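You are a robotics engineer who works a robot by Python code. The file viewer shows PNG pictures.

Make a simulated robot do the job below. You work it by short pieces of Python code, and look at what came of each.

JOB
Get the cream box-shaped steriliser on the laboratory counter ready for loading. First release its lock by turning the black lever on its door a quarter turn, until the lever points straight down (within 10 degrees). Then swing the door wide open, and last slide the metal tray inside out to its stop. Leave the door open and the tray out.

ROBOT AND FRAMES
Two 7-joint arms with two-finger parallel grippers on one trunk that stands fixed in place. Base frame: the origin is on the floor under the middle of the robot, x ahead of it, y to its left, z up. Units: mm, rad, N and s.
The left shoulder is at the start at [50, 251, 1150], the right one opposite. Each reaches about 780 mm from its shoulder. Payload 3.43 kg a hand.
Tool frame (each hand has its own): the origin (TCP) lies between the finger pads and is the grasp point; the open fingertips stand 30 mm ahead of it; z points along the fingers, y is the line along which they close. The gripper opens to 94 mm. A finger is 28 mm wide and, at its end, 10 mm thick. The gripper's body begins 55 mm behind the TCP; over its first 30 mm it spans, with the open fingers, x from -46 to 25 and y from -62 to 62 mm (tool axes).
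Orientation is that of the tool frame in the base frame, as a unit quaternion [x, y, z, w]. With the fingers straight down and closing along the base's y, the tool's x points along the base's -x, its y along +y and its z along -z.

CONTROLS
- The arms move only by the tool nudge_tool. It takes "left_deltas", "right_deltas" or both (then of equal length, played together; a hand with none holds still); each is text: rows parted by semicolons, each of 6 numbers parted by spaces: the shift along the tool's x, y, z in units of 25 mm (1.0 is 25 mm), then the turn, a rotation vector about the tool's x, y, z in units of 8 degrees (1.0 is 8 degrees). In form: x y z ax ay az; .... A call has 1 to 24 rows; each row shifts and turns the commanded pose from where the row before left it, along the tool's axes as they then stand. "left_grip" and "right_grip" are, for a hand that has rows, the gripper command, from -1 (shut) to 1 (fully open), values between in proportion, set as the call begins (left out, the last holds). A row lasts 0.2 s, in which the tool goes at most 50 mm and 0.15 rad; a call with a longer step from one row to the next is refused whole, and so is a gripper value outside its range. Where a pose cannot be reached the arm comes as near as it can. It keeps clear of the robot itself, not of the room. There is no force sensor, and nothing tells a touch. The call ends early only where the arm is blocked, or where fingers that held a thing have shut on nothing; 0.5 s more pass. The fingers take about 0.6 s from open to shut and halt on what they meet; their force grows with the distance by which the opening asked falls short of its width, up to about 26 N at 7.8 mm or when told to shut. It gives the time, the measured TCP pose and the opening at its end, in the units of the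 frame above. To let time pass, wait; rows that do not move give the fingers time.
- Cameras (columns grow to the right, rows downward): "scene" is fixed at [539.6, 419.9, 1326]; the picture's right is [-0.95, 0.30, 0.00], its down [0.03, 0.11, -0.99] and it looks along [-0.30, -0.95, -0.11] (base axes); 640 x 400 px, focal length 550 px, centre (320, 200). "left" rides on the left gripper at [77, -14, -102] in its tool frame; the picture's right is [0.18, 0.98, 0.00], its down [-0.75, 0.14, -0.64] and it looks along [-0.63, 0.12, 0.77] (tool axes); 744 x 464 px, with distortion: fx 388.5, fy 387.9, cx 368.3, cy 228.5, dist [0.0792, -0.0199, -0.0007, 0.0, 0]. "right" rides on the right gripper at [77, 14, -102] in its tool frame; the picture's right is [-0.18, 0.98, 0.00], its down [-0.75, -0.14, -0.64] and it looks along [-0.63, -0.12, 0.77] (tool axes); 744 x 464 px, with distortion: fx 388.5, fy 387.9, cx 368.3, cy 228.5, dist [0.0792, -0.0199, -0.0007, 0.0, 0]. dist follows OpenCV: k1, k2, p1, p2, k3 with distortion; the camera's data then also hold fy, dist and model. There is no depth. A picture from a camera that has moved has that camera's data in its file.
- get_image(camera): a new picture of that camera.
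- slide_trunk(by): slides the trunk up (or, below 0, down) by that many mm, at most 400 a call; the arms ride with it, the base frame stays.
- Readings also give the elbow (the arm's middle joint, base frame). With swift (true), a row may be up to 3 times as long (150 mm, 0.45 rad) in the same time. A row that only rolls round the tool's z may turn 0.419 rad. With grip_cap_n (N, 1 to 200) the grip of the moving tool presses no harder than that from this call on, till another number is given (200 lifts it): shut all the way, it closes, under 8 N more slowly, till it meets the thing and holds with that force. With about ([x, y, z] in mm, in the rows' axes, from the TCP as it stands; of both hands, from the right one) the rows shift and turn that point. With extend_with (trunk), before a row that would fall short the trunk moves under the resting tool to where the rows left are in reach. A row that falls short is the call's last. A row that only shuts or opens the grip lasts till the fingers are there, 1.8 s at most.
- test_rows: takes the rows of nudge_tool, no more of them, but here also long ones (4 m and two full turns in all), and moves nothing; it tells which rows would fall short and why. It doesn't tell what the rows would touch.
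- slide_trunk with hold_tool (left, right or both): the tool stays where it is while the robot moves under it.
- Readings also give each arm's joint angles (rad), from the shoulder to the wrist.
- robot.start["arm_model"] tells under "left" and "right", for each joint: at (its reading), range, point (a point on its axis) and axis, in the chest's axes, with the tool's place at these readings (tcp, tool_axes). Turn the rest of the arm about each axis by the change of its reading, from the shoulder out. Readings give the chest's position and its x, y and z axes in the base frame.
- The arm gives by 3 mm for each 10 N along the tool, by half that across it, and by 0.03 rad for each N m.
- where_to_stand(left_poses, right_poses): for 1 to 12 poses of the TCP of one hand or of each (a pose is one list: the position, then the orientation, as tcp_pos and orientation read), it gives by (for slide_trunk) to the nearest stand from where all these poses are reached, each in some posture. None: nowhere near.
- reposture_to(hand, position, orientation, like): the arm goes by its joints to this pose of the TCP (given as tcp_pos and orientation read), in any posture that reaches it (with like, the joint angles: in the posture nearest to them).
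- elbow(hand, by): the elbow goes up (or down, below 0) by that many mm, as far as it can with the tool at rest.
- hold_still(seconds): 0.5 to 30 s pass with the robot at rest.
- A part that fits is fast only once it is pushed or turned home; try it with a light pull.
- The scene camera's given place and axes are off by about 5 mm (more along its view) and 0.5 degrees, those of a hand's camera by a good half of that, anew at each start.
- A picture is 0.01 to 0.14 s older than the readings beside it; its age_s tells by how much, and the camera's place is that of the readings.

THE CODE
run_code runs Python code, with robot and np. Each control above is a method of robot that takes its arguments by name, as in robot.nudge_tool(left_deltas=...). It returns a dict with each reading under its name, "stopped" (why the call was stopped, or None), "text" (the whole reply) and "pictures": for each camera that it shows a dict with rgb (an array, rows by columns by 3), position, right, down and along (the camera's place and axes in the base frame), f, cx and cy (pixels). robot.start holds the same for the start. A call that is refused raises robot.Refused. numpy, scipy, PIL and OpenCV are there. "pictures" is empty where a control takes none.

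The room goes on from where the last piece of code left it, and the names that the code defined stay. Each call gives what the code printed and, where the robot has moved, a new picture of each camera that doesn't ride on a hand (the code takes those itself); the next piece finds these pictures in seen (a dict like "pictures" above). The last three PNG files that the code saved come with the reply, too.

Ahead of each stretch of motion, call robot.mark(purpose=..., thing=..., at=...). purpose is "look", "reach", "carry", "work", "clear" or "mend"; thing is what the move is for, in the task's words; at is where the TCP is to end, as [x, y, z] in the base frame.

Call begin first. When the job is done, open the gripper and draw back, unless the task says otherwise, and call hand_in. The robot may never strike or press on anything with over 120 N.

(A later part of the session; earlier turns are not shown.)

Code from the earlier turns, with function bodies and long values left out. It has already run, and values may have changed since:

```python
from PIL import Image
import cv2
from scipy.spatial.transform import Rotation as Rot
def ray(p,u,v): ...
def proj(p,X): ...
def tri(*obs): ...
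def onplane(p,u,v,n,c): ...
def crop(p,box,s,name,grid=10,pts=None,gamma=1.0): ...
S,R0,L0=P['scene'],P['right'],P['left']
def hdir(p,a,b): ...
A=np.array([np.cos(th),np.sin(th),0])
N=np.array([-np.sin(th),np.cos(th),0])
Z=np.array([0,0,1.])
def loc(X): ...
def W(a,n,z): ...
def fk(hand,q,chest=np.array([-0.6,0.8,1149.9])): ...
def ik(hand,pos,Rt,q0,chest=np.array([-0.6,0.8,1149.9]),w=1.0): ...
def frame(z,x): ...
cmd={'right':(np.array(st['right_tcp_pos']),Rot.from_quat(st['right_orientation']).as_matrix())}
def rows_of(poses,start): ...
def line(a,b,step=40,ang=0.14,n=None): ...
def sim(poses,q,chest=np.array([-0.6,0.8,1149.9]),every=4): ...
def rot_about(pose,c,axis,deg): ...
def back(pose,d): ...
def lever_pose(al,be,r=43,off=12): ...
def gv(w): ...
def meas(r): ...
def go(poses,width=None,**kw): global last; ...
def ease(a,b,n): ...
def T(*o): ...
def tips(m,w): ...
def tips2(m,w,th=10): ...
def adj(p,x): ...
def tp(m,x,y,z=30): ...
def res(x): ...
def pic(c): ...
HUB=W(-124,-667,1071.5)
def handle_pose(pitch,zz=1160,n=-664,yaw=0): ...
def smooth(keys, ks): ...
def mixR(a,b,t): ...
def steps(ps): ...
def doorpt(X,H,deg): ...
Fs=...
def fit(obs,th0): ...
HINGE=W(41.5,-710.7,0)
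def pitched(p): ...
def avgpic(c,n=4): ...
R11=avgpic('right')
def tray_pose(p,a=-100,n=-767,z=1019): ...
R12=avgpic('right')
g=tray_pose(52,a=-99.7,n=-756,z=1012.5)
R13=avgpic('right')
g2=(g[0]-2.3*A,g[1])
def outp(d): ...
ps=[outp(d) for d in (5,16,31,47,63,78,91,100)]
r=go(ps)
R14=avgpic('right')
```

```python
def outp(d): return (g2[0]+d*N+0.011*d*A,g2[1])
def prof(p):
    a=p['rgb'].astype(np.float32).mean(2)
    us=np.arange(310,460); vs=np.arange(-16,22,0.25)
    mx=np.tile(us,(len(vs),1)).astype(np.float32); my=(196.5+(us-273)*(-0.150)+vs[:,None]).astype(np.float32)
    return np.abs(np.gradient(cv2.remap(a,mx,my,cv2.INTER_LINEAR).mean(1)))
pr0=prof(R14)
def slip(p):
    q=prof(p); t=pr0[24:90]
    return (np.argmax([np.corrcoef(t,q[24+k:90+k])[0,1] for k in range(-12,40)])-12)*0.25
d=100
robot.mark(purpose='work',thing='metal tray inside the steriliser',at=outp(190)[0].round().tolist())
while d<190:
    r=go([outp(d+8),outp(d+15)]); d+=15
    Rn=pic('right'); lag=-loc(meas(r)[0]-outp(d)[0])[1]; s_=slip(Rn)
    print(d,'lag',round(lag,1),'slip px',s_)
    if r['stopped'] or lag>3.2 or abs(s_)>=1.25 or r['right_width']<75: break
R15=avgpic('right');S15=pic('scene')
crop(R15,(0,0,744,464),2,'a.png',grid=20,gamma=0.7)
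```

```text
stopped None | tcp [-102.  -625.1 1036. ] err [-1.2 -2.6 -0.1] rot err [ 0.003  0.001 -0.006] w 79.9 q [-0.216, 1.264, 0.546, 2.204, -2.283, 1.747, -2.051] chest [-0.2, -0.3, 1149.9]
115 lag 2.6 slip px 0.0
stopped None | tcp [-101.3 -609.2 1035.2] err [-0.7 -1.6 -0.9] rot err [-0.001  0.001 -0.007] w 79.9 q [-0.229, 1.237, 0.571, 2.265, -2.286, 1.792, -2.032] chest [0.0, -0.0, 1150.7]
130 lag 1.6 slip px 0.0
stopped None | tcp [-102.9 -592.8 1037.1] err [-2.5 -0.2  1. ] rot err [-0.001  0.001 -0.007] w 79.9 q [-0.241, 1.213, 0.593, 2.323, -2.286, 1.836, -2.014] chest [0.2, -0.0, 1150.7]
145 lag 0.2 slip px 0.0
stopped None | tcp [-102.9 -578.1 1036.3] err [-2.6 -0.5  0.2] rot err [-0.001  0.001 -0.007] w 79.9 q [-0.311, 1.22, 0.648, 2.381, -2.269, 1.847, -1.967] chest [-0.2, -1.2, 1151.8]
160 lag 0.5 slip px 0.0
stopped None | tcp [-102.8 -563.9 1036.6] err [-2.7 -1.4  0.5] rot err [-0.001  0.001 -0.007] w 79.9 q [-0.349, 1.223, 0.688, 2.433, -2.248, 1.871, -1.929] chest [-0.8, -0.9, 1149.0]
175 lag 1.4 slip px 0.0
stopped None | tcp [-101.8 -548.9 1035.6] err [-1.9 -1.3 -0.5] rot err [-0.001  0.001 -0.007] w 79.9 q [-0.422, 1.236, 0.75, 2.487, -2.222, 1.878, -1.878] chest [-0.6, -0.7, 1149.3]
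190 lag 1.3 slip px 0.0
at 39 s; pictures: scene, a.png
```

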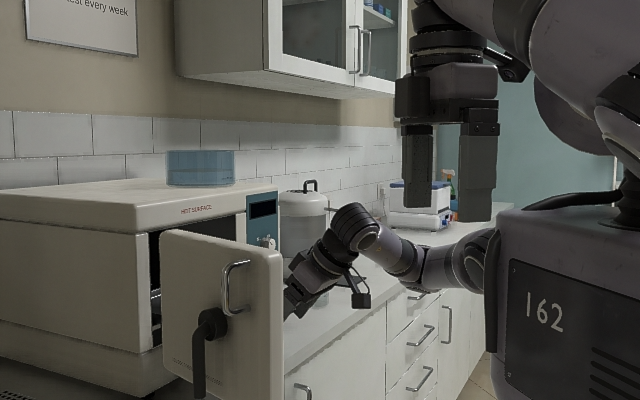

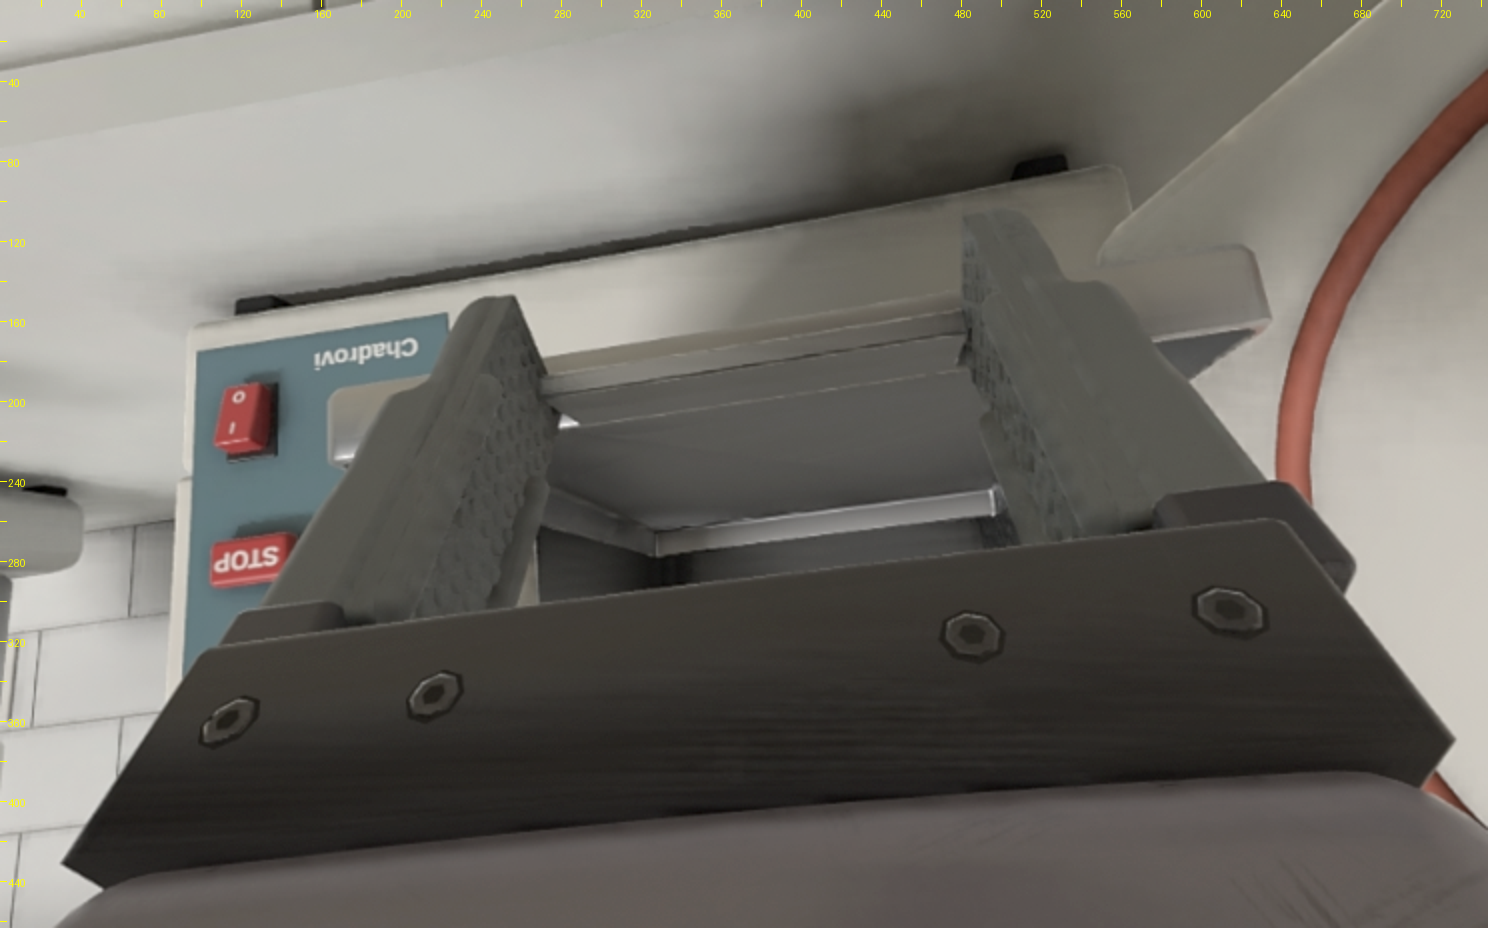

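```python
def outp2(d,dp):
    base=(g2[0]+d*N+0.5*A,g2[1]); piv=W(-101.5,-756.5+d,1021.5)
    return rot_about(base,piv,A,dp)
print(loc(outp2(190,10)[1][:,2]))
print(robot.test_rows(right_deltas=rows_of([outp2(190+15*i,4*i) for i in range(1,7)],cmd['right']))['text'])
def traypts(d): return np.array([W(a,n+d,z) for a,n,z in [(-197,-771,1023),(-5,-771,1023),(-140,-749,1023),(-61,-749,1023),(-140,-770,1023),(-61,-770,1023),(-196.5,-1051,1022.5),(-8.5,-1050,1022.5)]])
crop(R15,(140,80,660,320),3,'b.png',grid=20,gamma=0.7,pts=proj(R15,traypts(190)))
ps=[outp2(198,2),outp2(205,4)]
tt=robot.test_rows(right_deltas=rows_of(ps,cmd['right']))['text'];print(tt)
if 'short' not in tt and ps[-1][1][2,2]<g[1][2,2]:
    robot.mark(purpose='work',thing='metal tray inside the steriliser',at=ps[-1][0].round().tolist())
    r=go(ps)
    R16=avgpic('right')
    crop(R16,(140,80,660,320),3,'a.png',grid=20,gamma=0.7,pts=proj(R16,traypts(205)))
```

```text
[ 0.    -0.469 -0.883]
every row is in reach
every row is in reach
stopped None | tcp [-100.6 -538.9 1037.4] err [ 0.9 -5.3 -0. ] rot err [-0.014 -0.004 -0.004] w 79.7 q [-0.429, 1.25, 0.789, 2.491, -2.131, 1.904, -1.852] chest [0.9, -2.0, 1149.9]
at 39 s; pictures: scene, b.png, a.png
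```

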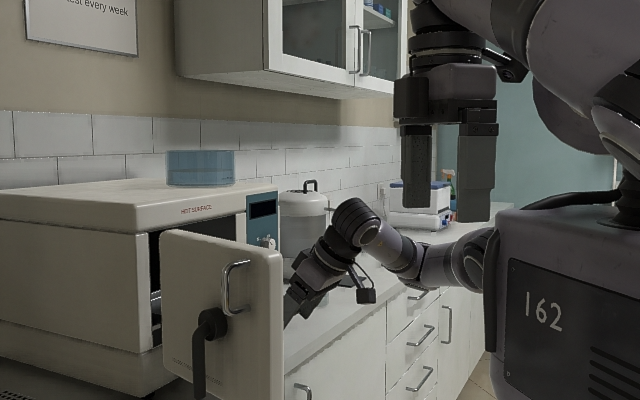

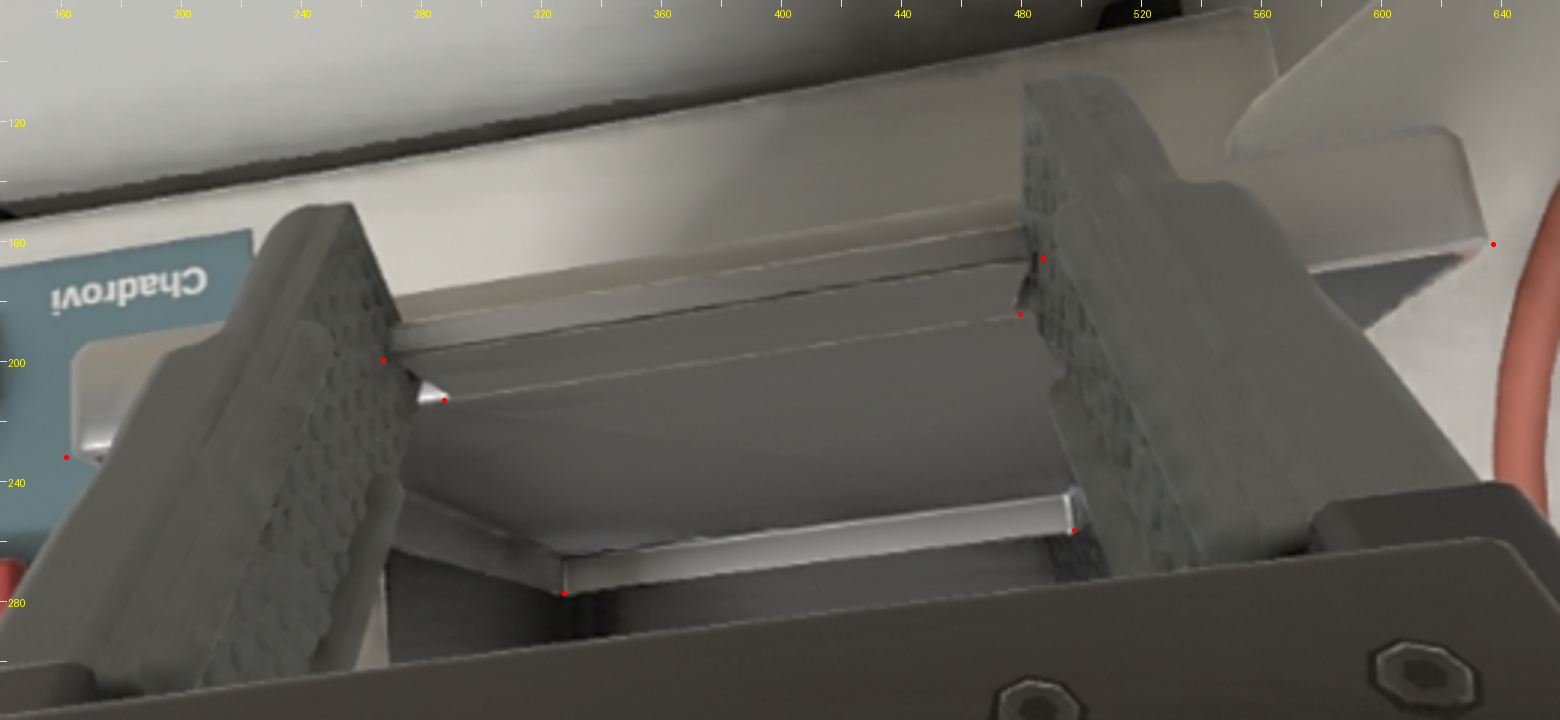

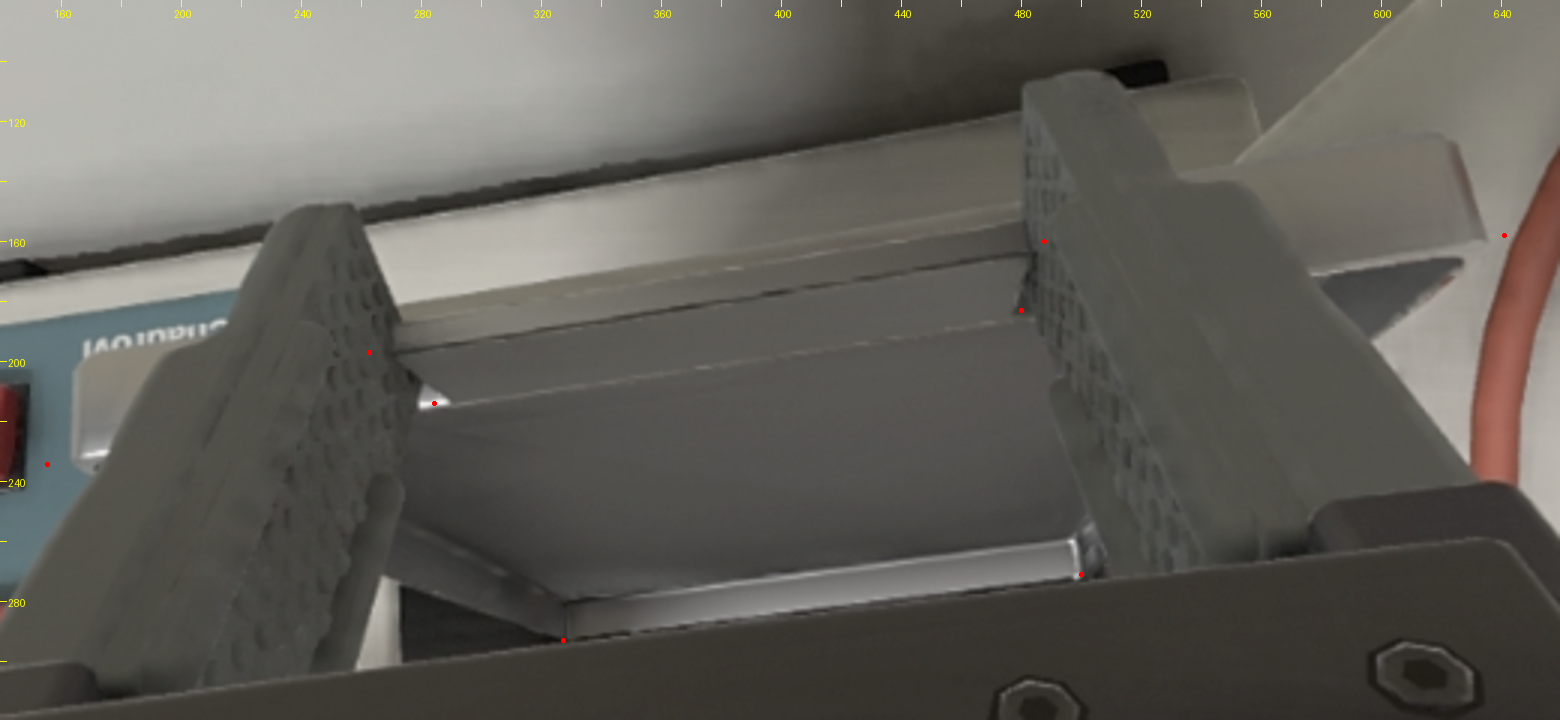

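```python
ps=[outp2(211,5.5)]
robot.mark(purpose='work',thing='metal tray inside the steriliser',at=ps[-1][0].round().tolist())
r=go(ps)
R17=avgpic('right')
crop(R17,(140,80,660,320),3,'a.png',grid=20,gamma=0.7,pts=proj(R17,traypts(200)))
crop(R16,(140,80,660,320),3,'b.png',grid=20,gamma=0.7,pts=proj(R16,traypts(200)))
```

```text
stopped None | tcp [-102.1 -535.9 1037.5] err [-0.6 -7.9 -0.4] rot err [-0.012 -0.001 -0.006] w 80.0 q [-0.457, 1.267, 0.819, 2.489, -2.086, 1.904, -1.831] chest [1.0, -2.2, 1149.7]
at 40 s; pictures: scene, a.png, b.png
```

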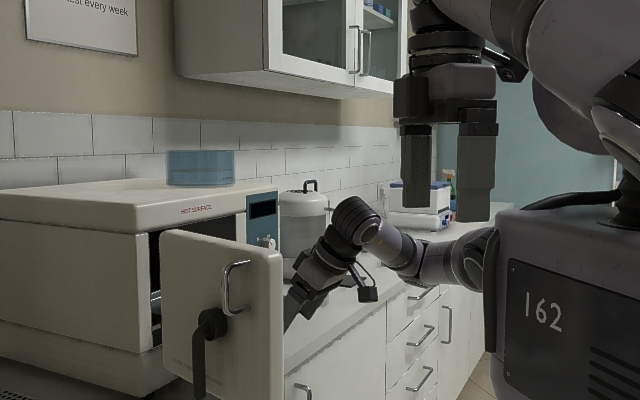

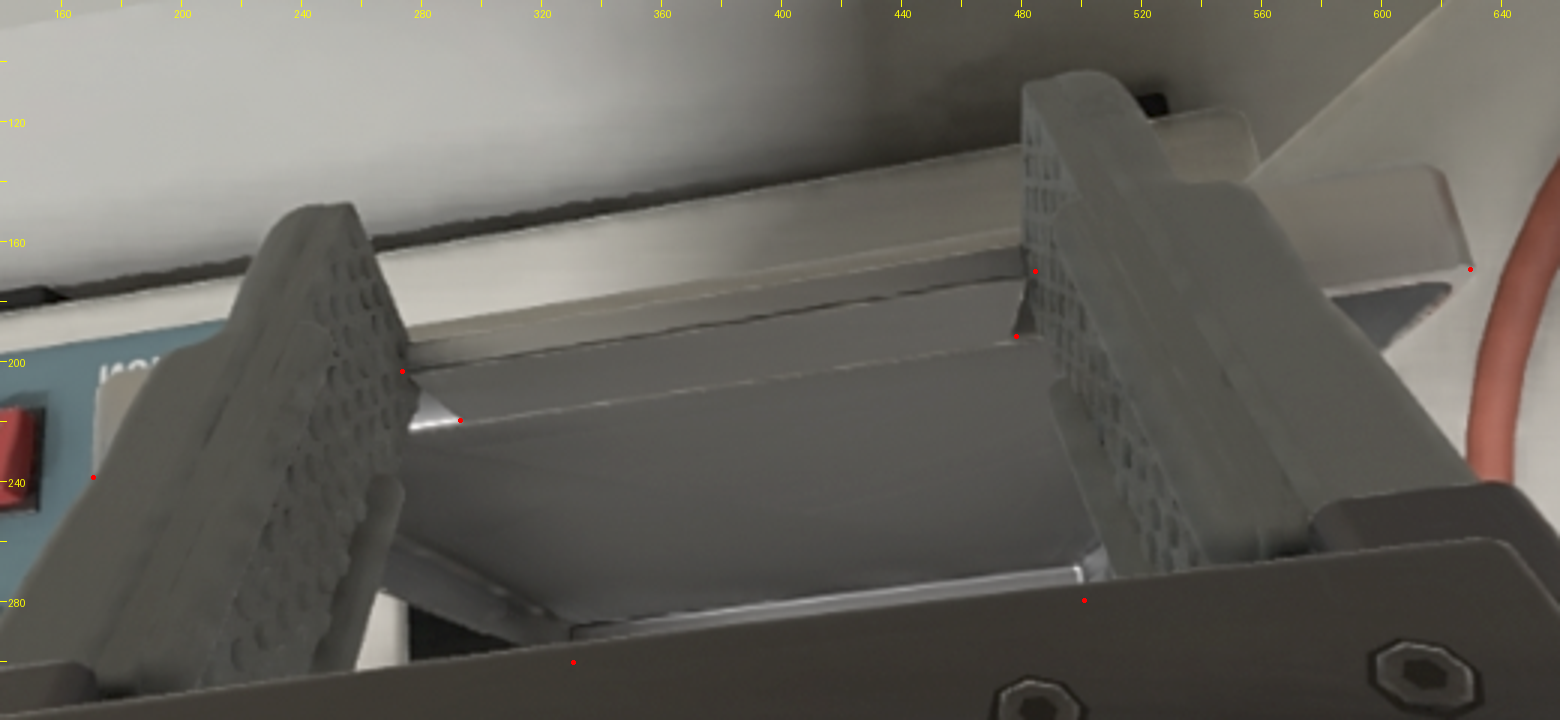

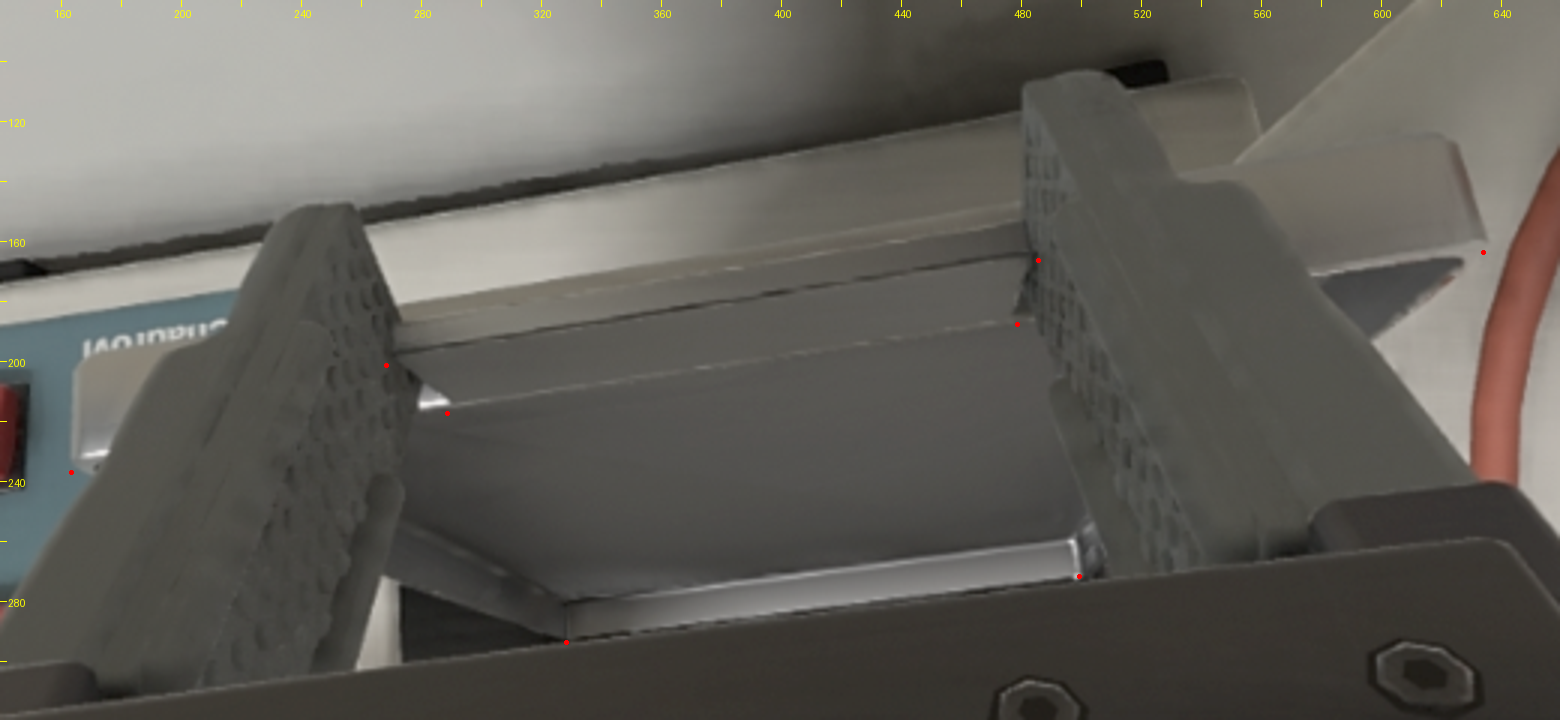

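```python
c0=cmd['right']
e=(W(-110,-495,1160),pitched(76))
ps=[c0]+ease(c0,e,7)
tt=robot.test_rows(right_deltas=rows_of(ps,cmd['right']))['text'];print(steps(ps),tt)
if 'short' not in tt:
    robot.mark(purpose='clear',thing='metal tray inside the steriliser',at=e[0].round().tolist())
    r=go(ps,width=94,grip_cap_n=200)
    R18=avgpic('right');S18=avgpic('scene')
    crop(R18,(0,0,744,464),2,'a.png',grid=20,gamma=0.8,pts=proj(R18,traypts(200)))
    crop(S18,(120,140,345,400),4,'b.png',gamma=0.7,pts=proj(S18,np.array([doorpt(v,HINGE,104) for v in Fs.values()])))
    Image.fromarray(np.vstack([S['rgb'],S18['rgb']])).resize((960,1200)).save('c.png')
    nn=Rot.from_rotvec(-Z*np.radians(104)).apply(N); cc=nn@doorpt(HUB,HINGE,104)
    p1,p2=[loc(doorpt(onplane(S18,*uv,nn,cc),HINGE,-104)) for uv in [(198,342),(199.7,395)]]
    print('lever',p1,p2,np.degrees(np.arctan2(p2[0]-p1[0],p1[2]-p2[2])))
```

```text
[22.547  0.057] right hand would fall short: row 6, 7, 8 (row 6: joint 1, 6 at its end (1 is at the shoulder); short by 13.0 mm and 0.035 rad; another posture of the arm reaches the last pose; with extend_with the robot looks for a place from which the rows are in reach)
at 40 s; pictures: scene
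```

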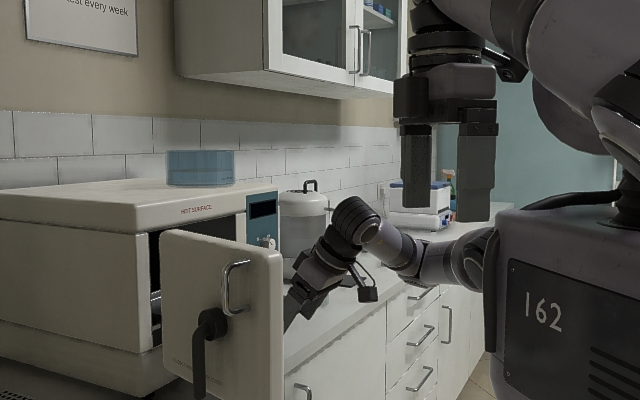

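```python
for a,n_,z,p in [(-102,-510,1150,58),(-102,-500,1150,55),(-102,-490,1160,52),(-102,-510,1140,64),(-102,-520,1150,62),(-102,-505,1120,62)]:
    e=(W(a,n_,z),pitched(p)); ps=[c0]+ease(c0,e,7)
    print((a,n_,z,p),robot.test_rows(right_deltas=rows_of(ps,cmd['right']))['text'])
```

```text
(-102, -510, 1150, 58) right hand would fall short: row 7, 8 (row 7: joint 1, 6 at its end (1 is at the shoulder); short by 5.0 mm and 0.0 rad; another posture of the arm reaches the last pose; with extend_with the robot looks for a place from which the rows are in reach)
(-102, -500, 1150, 55) right hand would fall short: row 7, 8 (row 7: joint 1, 6 at its end (1 is at the shoulder); short by 8.0 mm and 0.0 rad; another posture of the arm reaches the last pose; with extend_with the robot looks for a place from which the rows are in reach)
(-102, -490, 1160, 52) right hand would fall short: row 7, 8 (row 7: joint 1, 4, 6 at its end (1 is at the shoulder); short by 16.0 mm and 0.017 rad; another posture of the arm reaches the last pose; with extend_with the robot looks for a place from which the rows are in reach)
(-102, -510, 1140, 64) right hand would fall short: row 8 (row 8: joint 1, 6 at its end (1 is at the shoulder); short by 12.0 mm and 0.017 rad; another posture of the arm reaches the last pose; with extend_with the robot looks for a place from which the rows are in reach)
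(-102, -520, 1150, 62) right hand would fall short: row 7, 8 (row 7: joint 1, 6 at its end (1 is at the shoulder); short by 5.0 mm and 0.0 rad; another posture of the arm reaches the last pose; with extend_with the robot looks for a place from which the rows are in reach)
(-102, -505, 1120, 62) every row is in reach
at 40 s; pictures: scene
```

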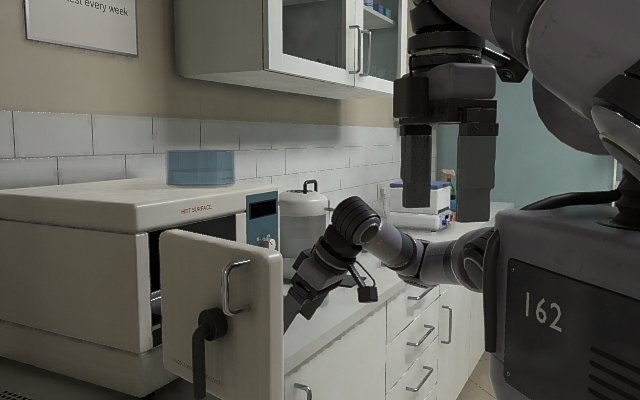

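```python
e=(W(-102,-505,1120),pitched(62))
ps=[c0]+ease(c0,e,7)
tt=robot.test_rows(right_deltas=rows_of(ps,cmd['right']))['text'];print(steps(ps),tt)
if 'short' not in tt:
    robot.mark(purpose='clear',thing='metal tray inside the steriliser',at=e[0].round().tolist())
    r=go(ps,width=94,grip_cap_n=200)
    R18=avgpic('right');S18=avgpic('scene')
    crop(R18,(0,0,744,464),2,'a.png',grid=20,gamma=0.8,pts=proj(R18,traypts(200)))
    crop(S18,(120,140,345,400),4,'b.png',gamma=0.7,pts=proj(S18,np.array([doorpt(v,HINGE,104) for v in Fs.values()])))
    Image.fromarray(np.vstack([S['rgb'],S18['rgb']])).resize((960,1200)).save('c.png')
    nn=Rot.from_rotvec(-Z*np.radians(104)).apply(N); cc=nn@doorpt(HUB,HINGE,104)
    p1,p2=[loc(doorpt(onplane(S18,*uv,nn,cc),HINGE,-104)) for uv in [(198,342),(199.7,395)]]
    print('lever',p1,p2,np.degrees(np.arctan2(p2[0]-p1[0],p1[2]-p2[2])))
```

```text
[15.166  0.014] every row is in reach
stopped None | tcp [-101.2 -505.2 1119.4] err [ 0.8 -0.2 -0.6] rot err [ 0.003  0.    -0.003] w 93.7 q [-0.939, 1.501, 1.595, 2.403, -1.623, 2.014, -1.719] chest [0.8, 0.2, 1151.4]
lever [-124.219 -667.    1052.164] [-124.405 -667.     977.586] -0.1426171294038824
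at 42 s; pictures: scene, a.png, b.png, c.png
```

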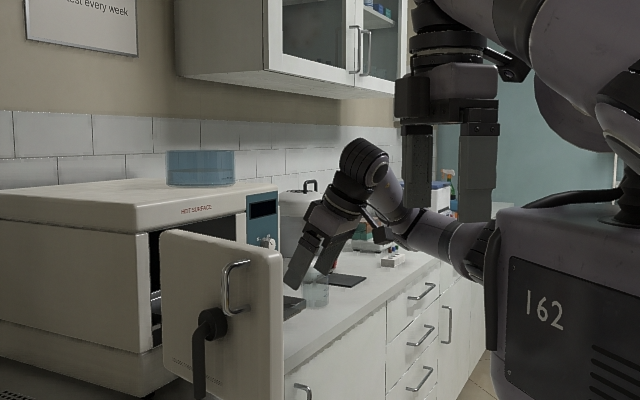

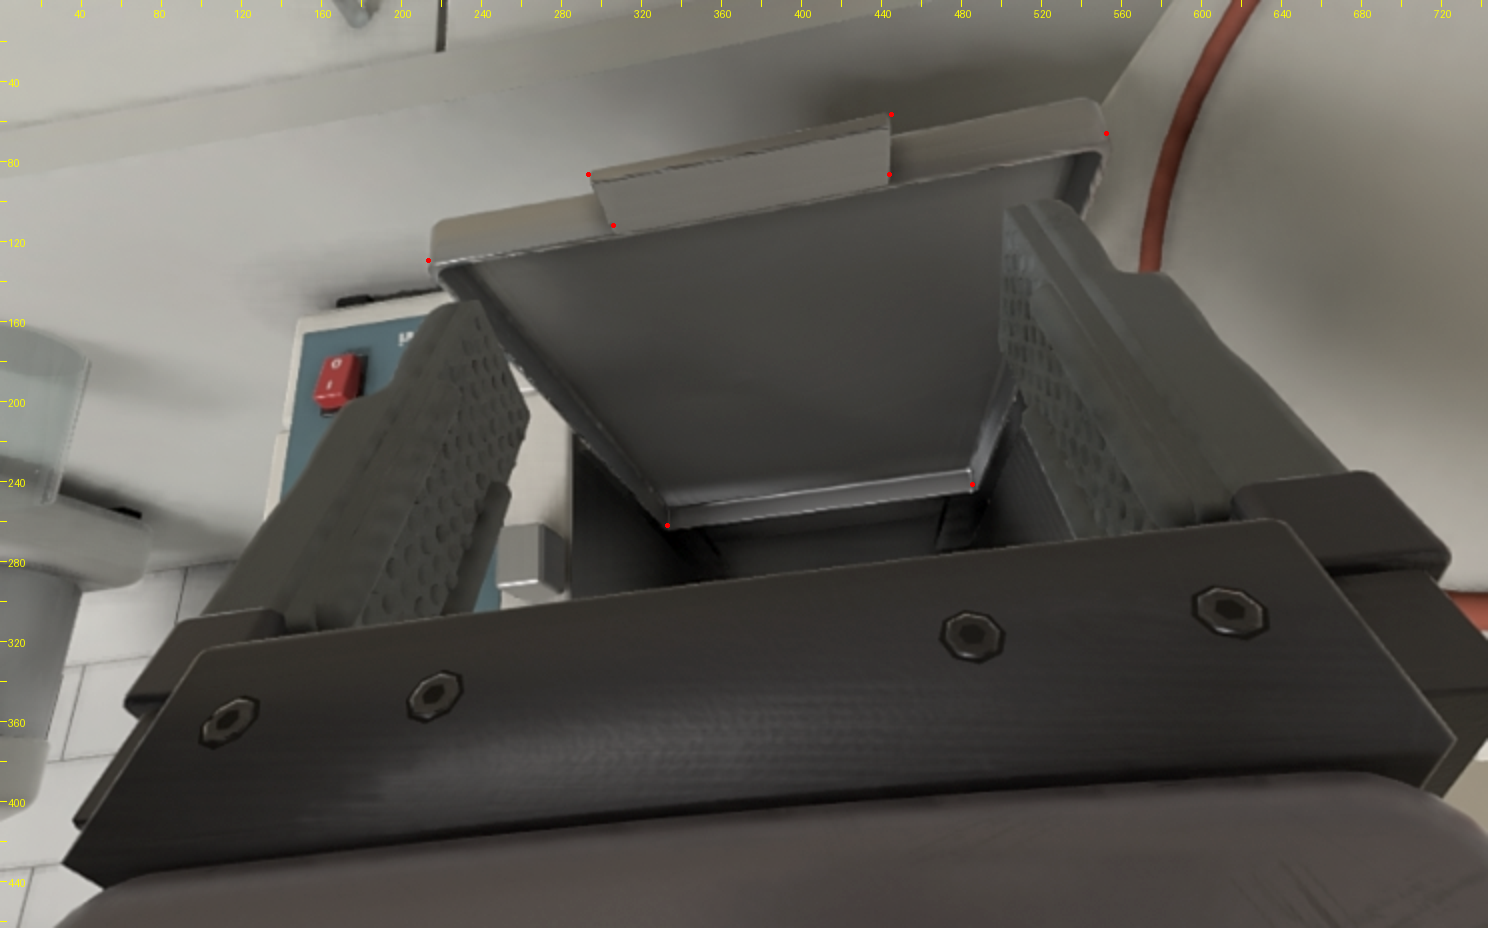

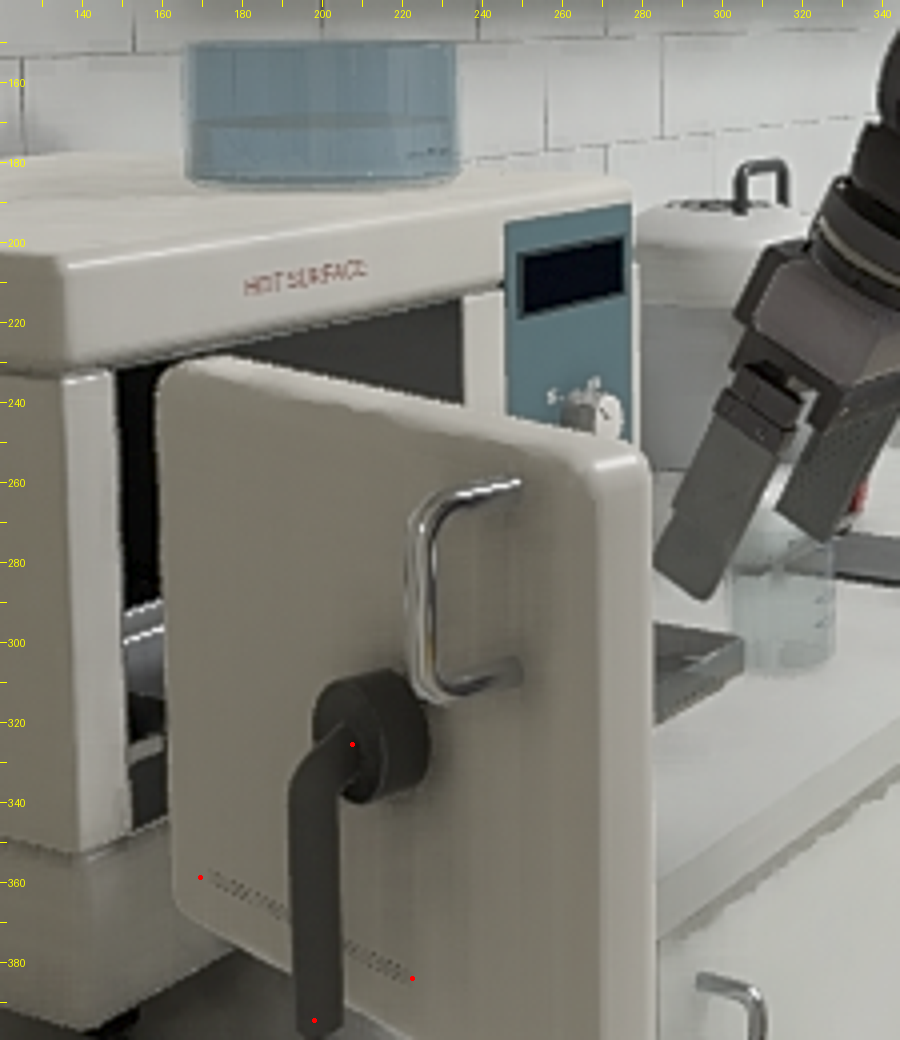

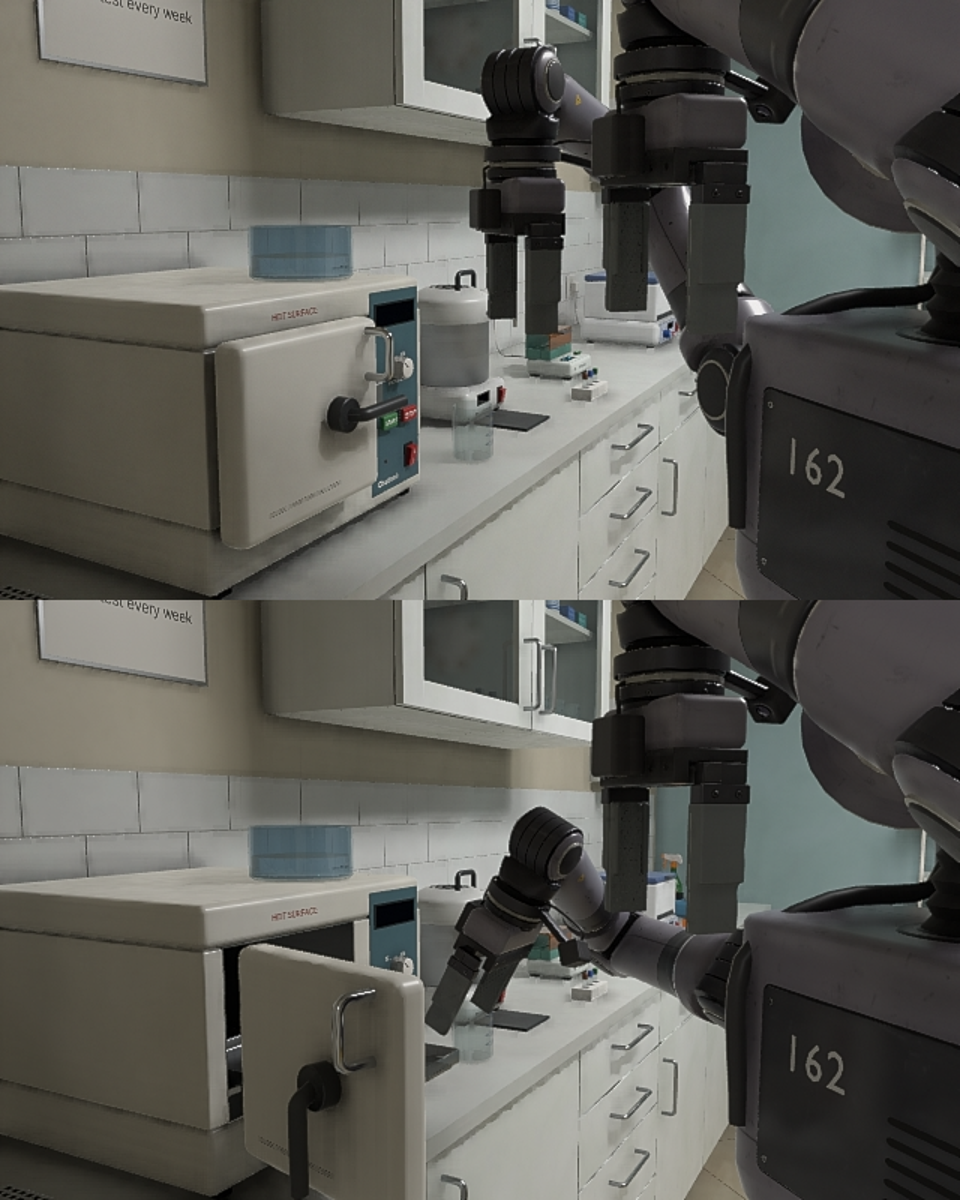

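Request:
hand_in()

```text
Handed in.
```

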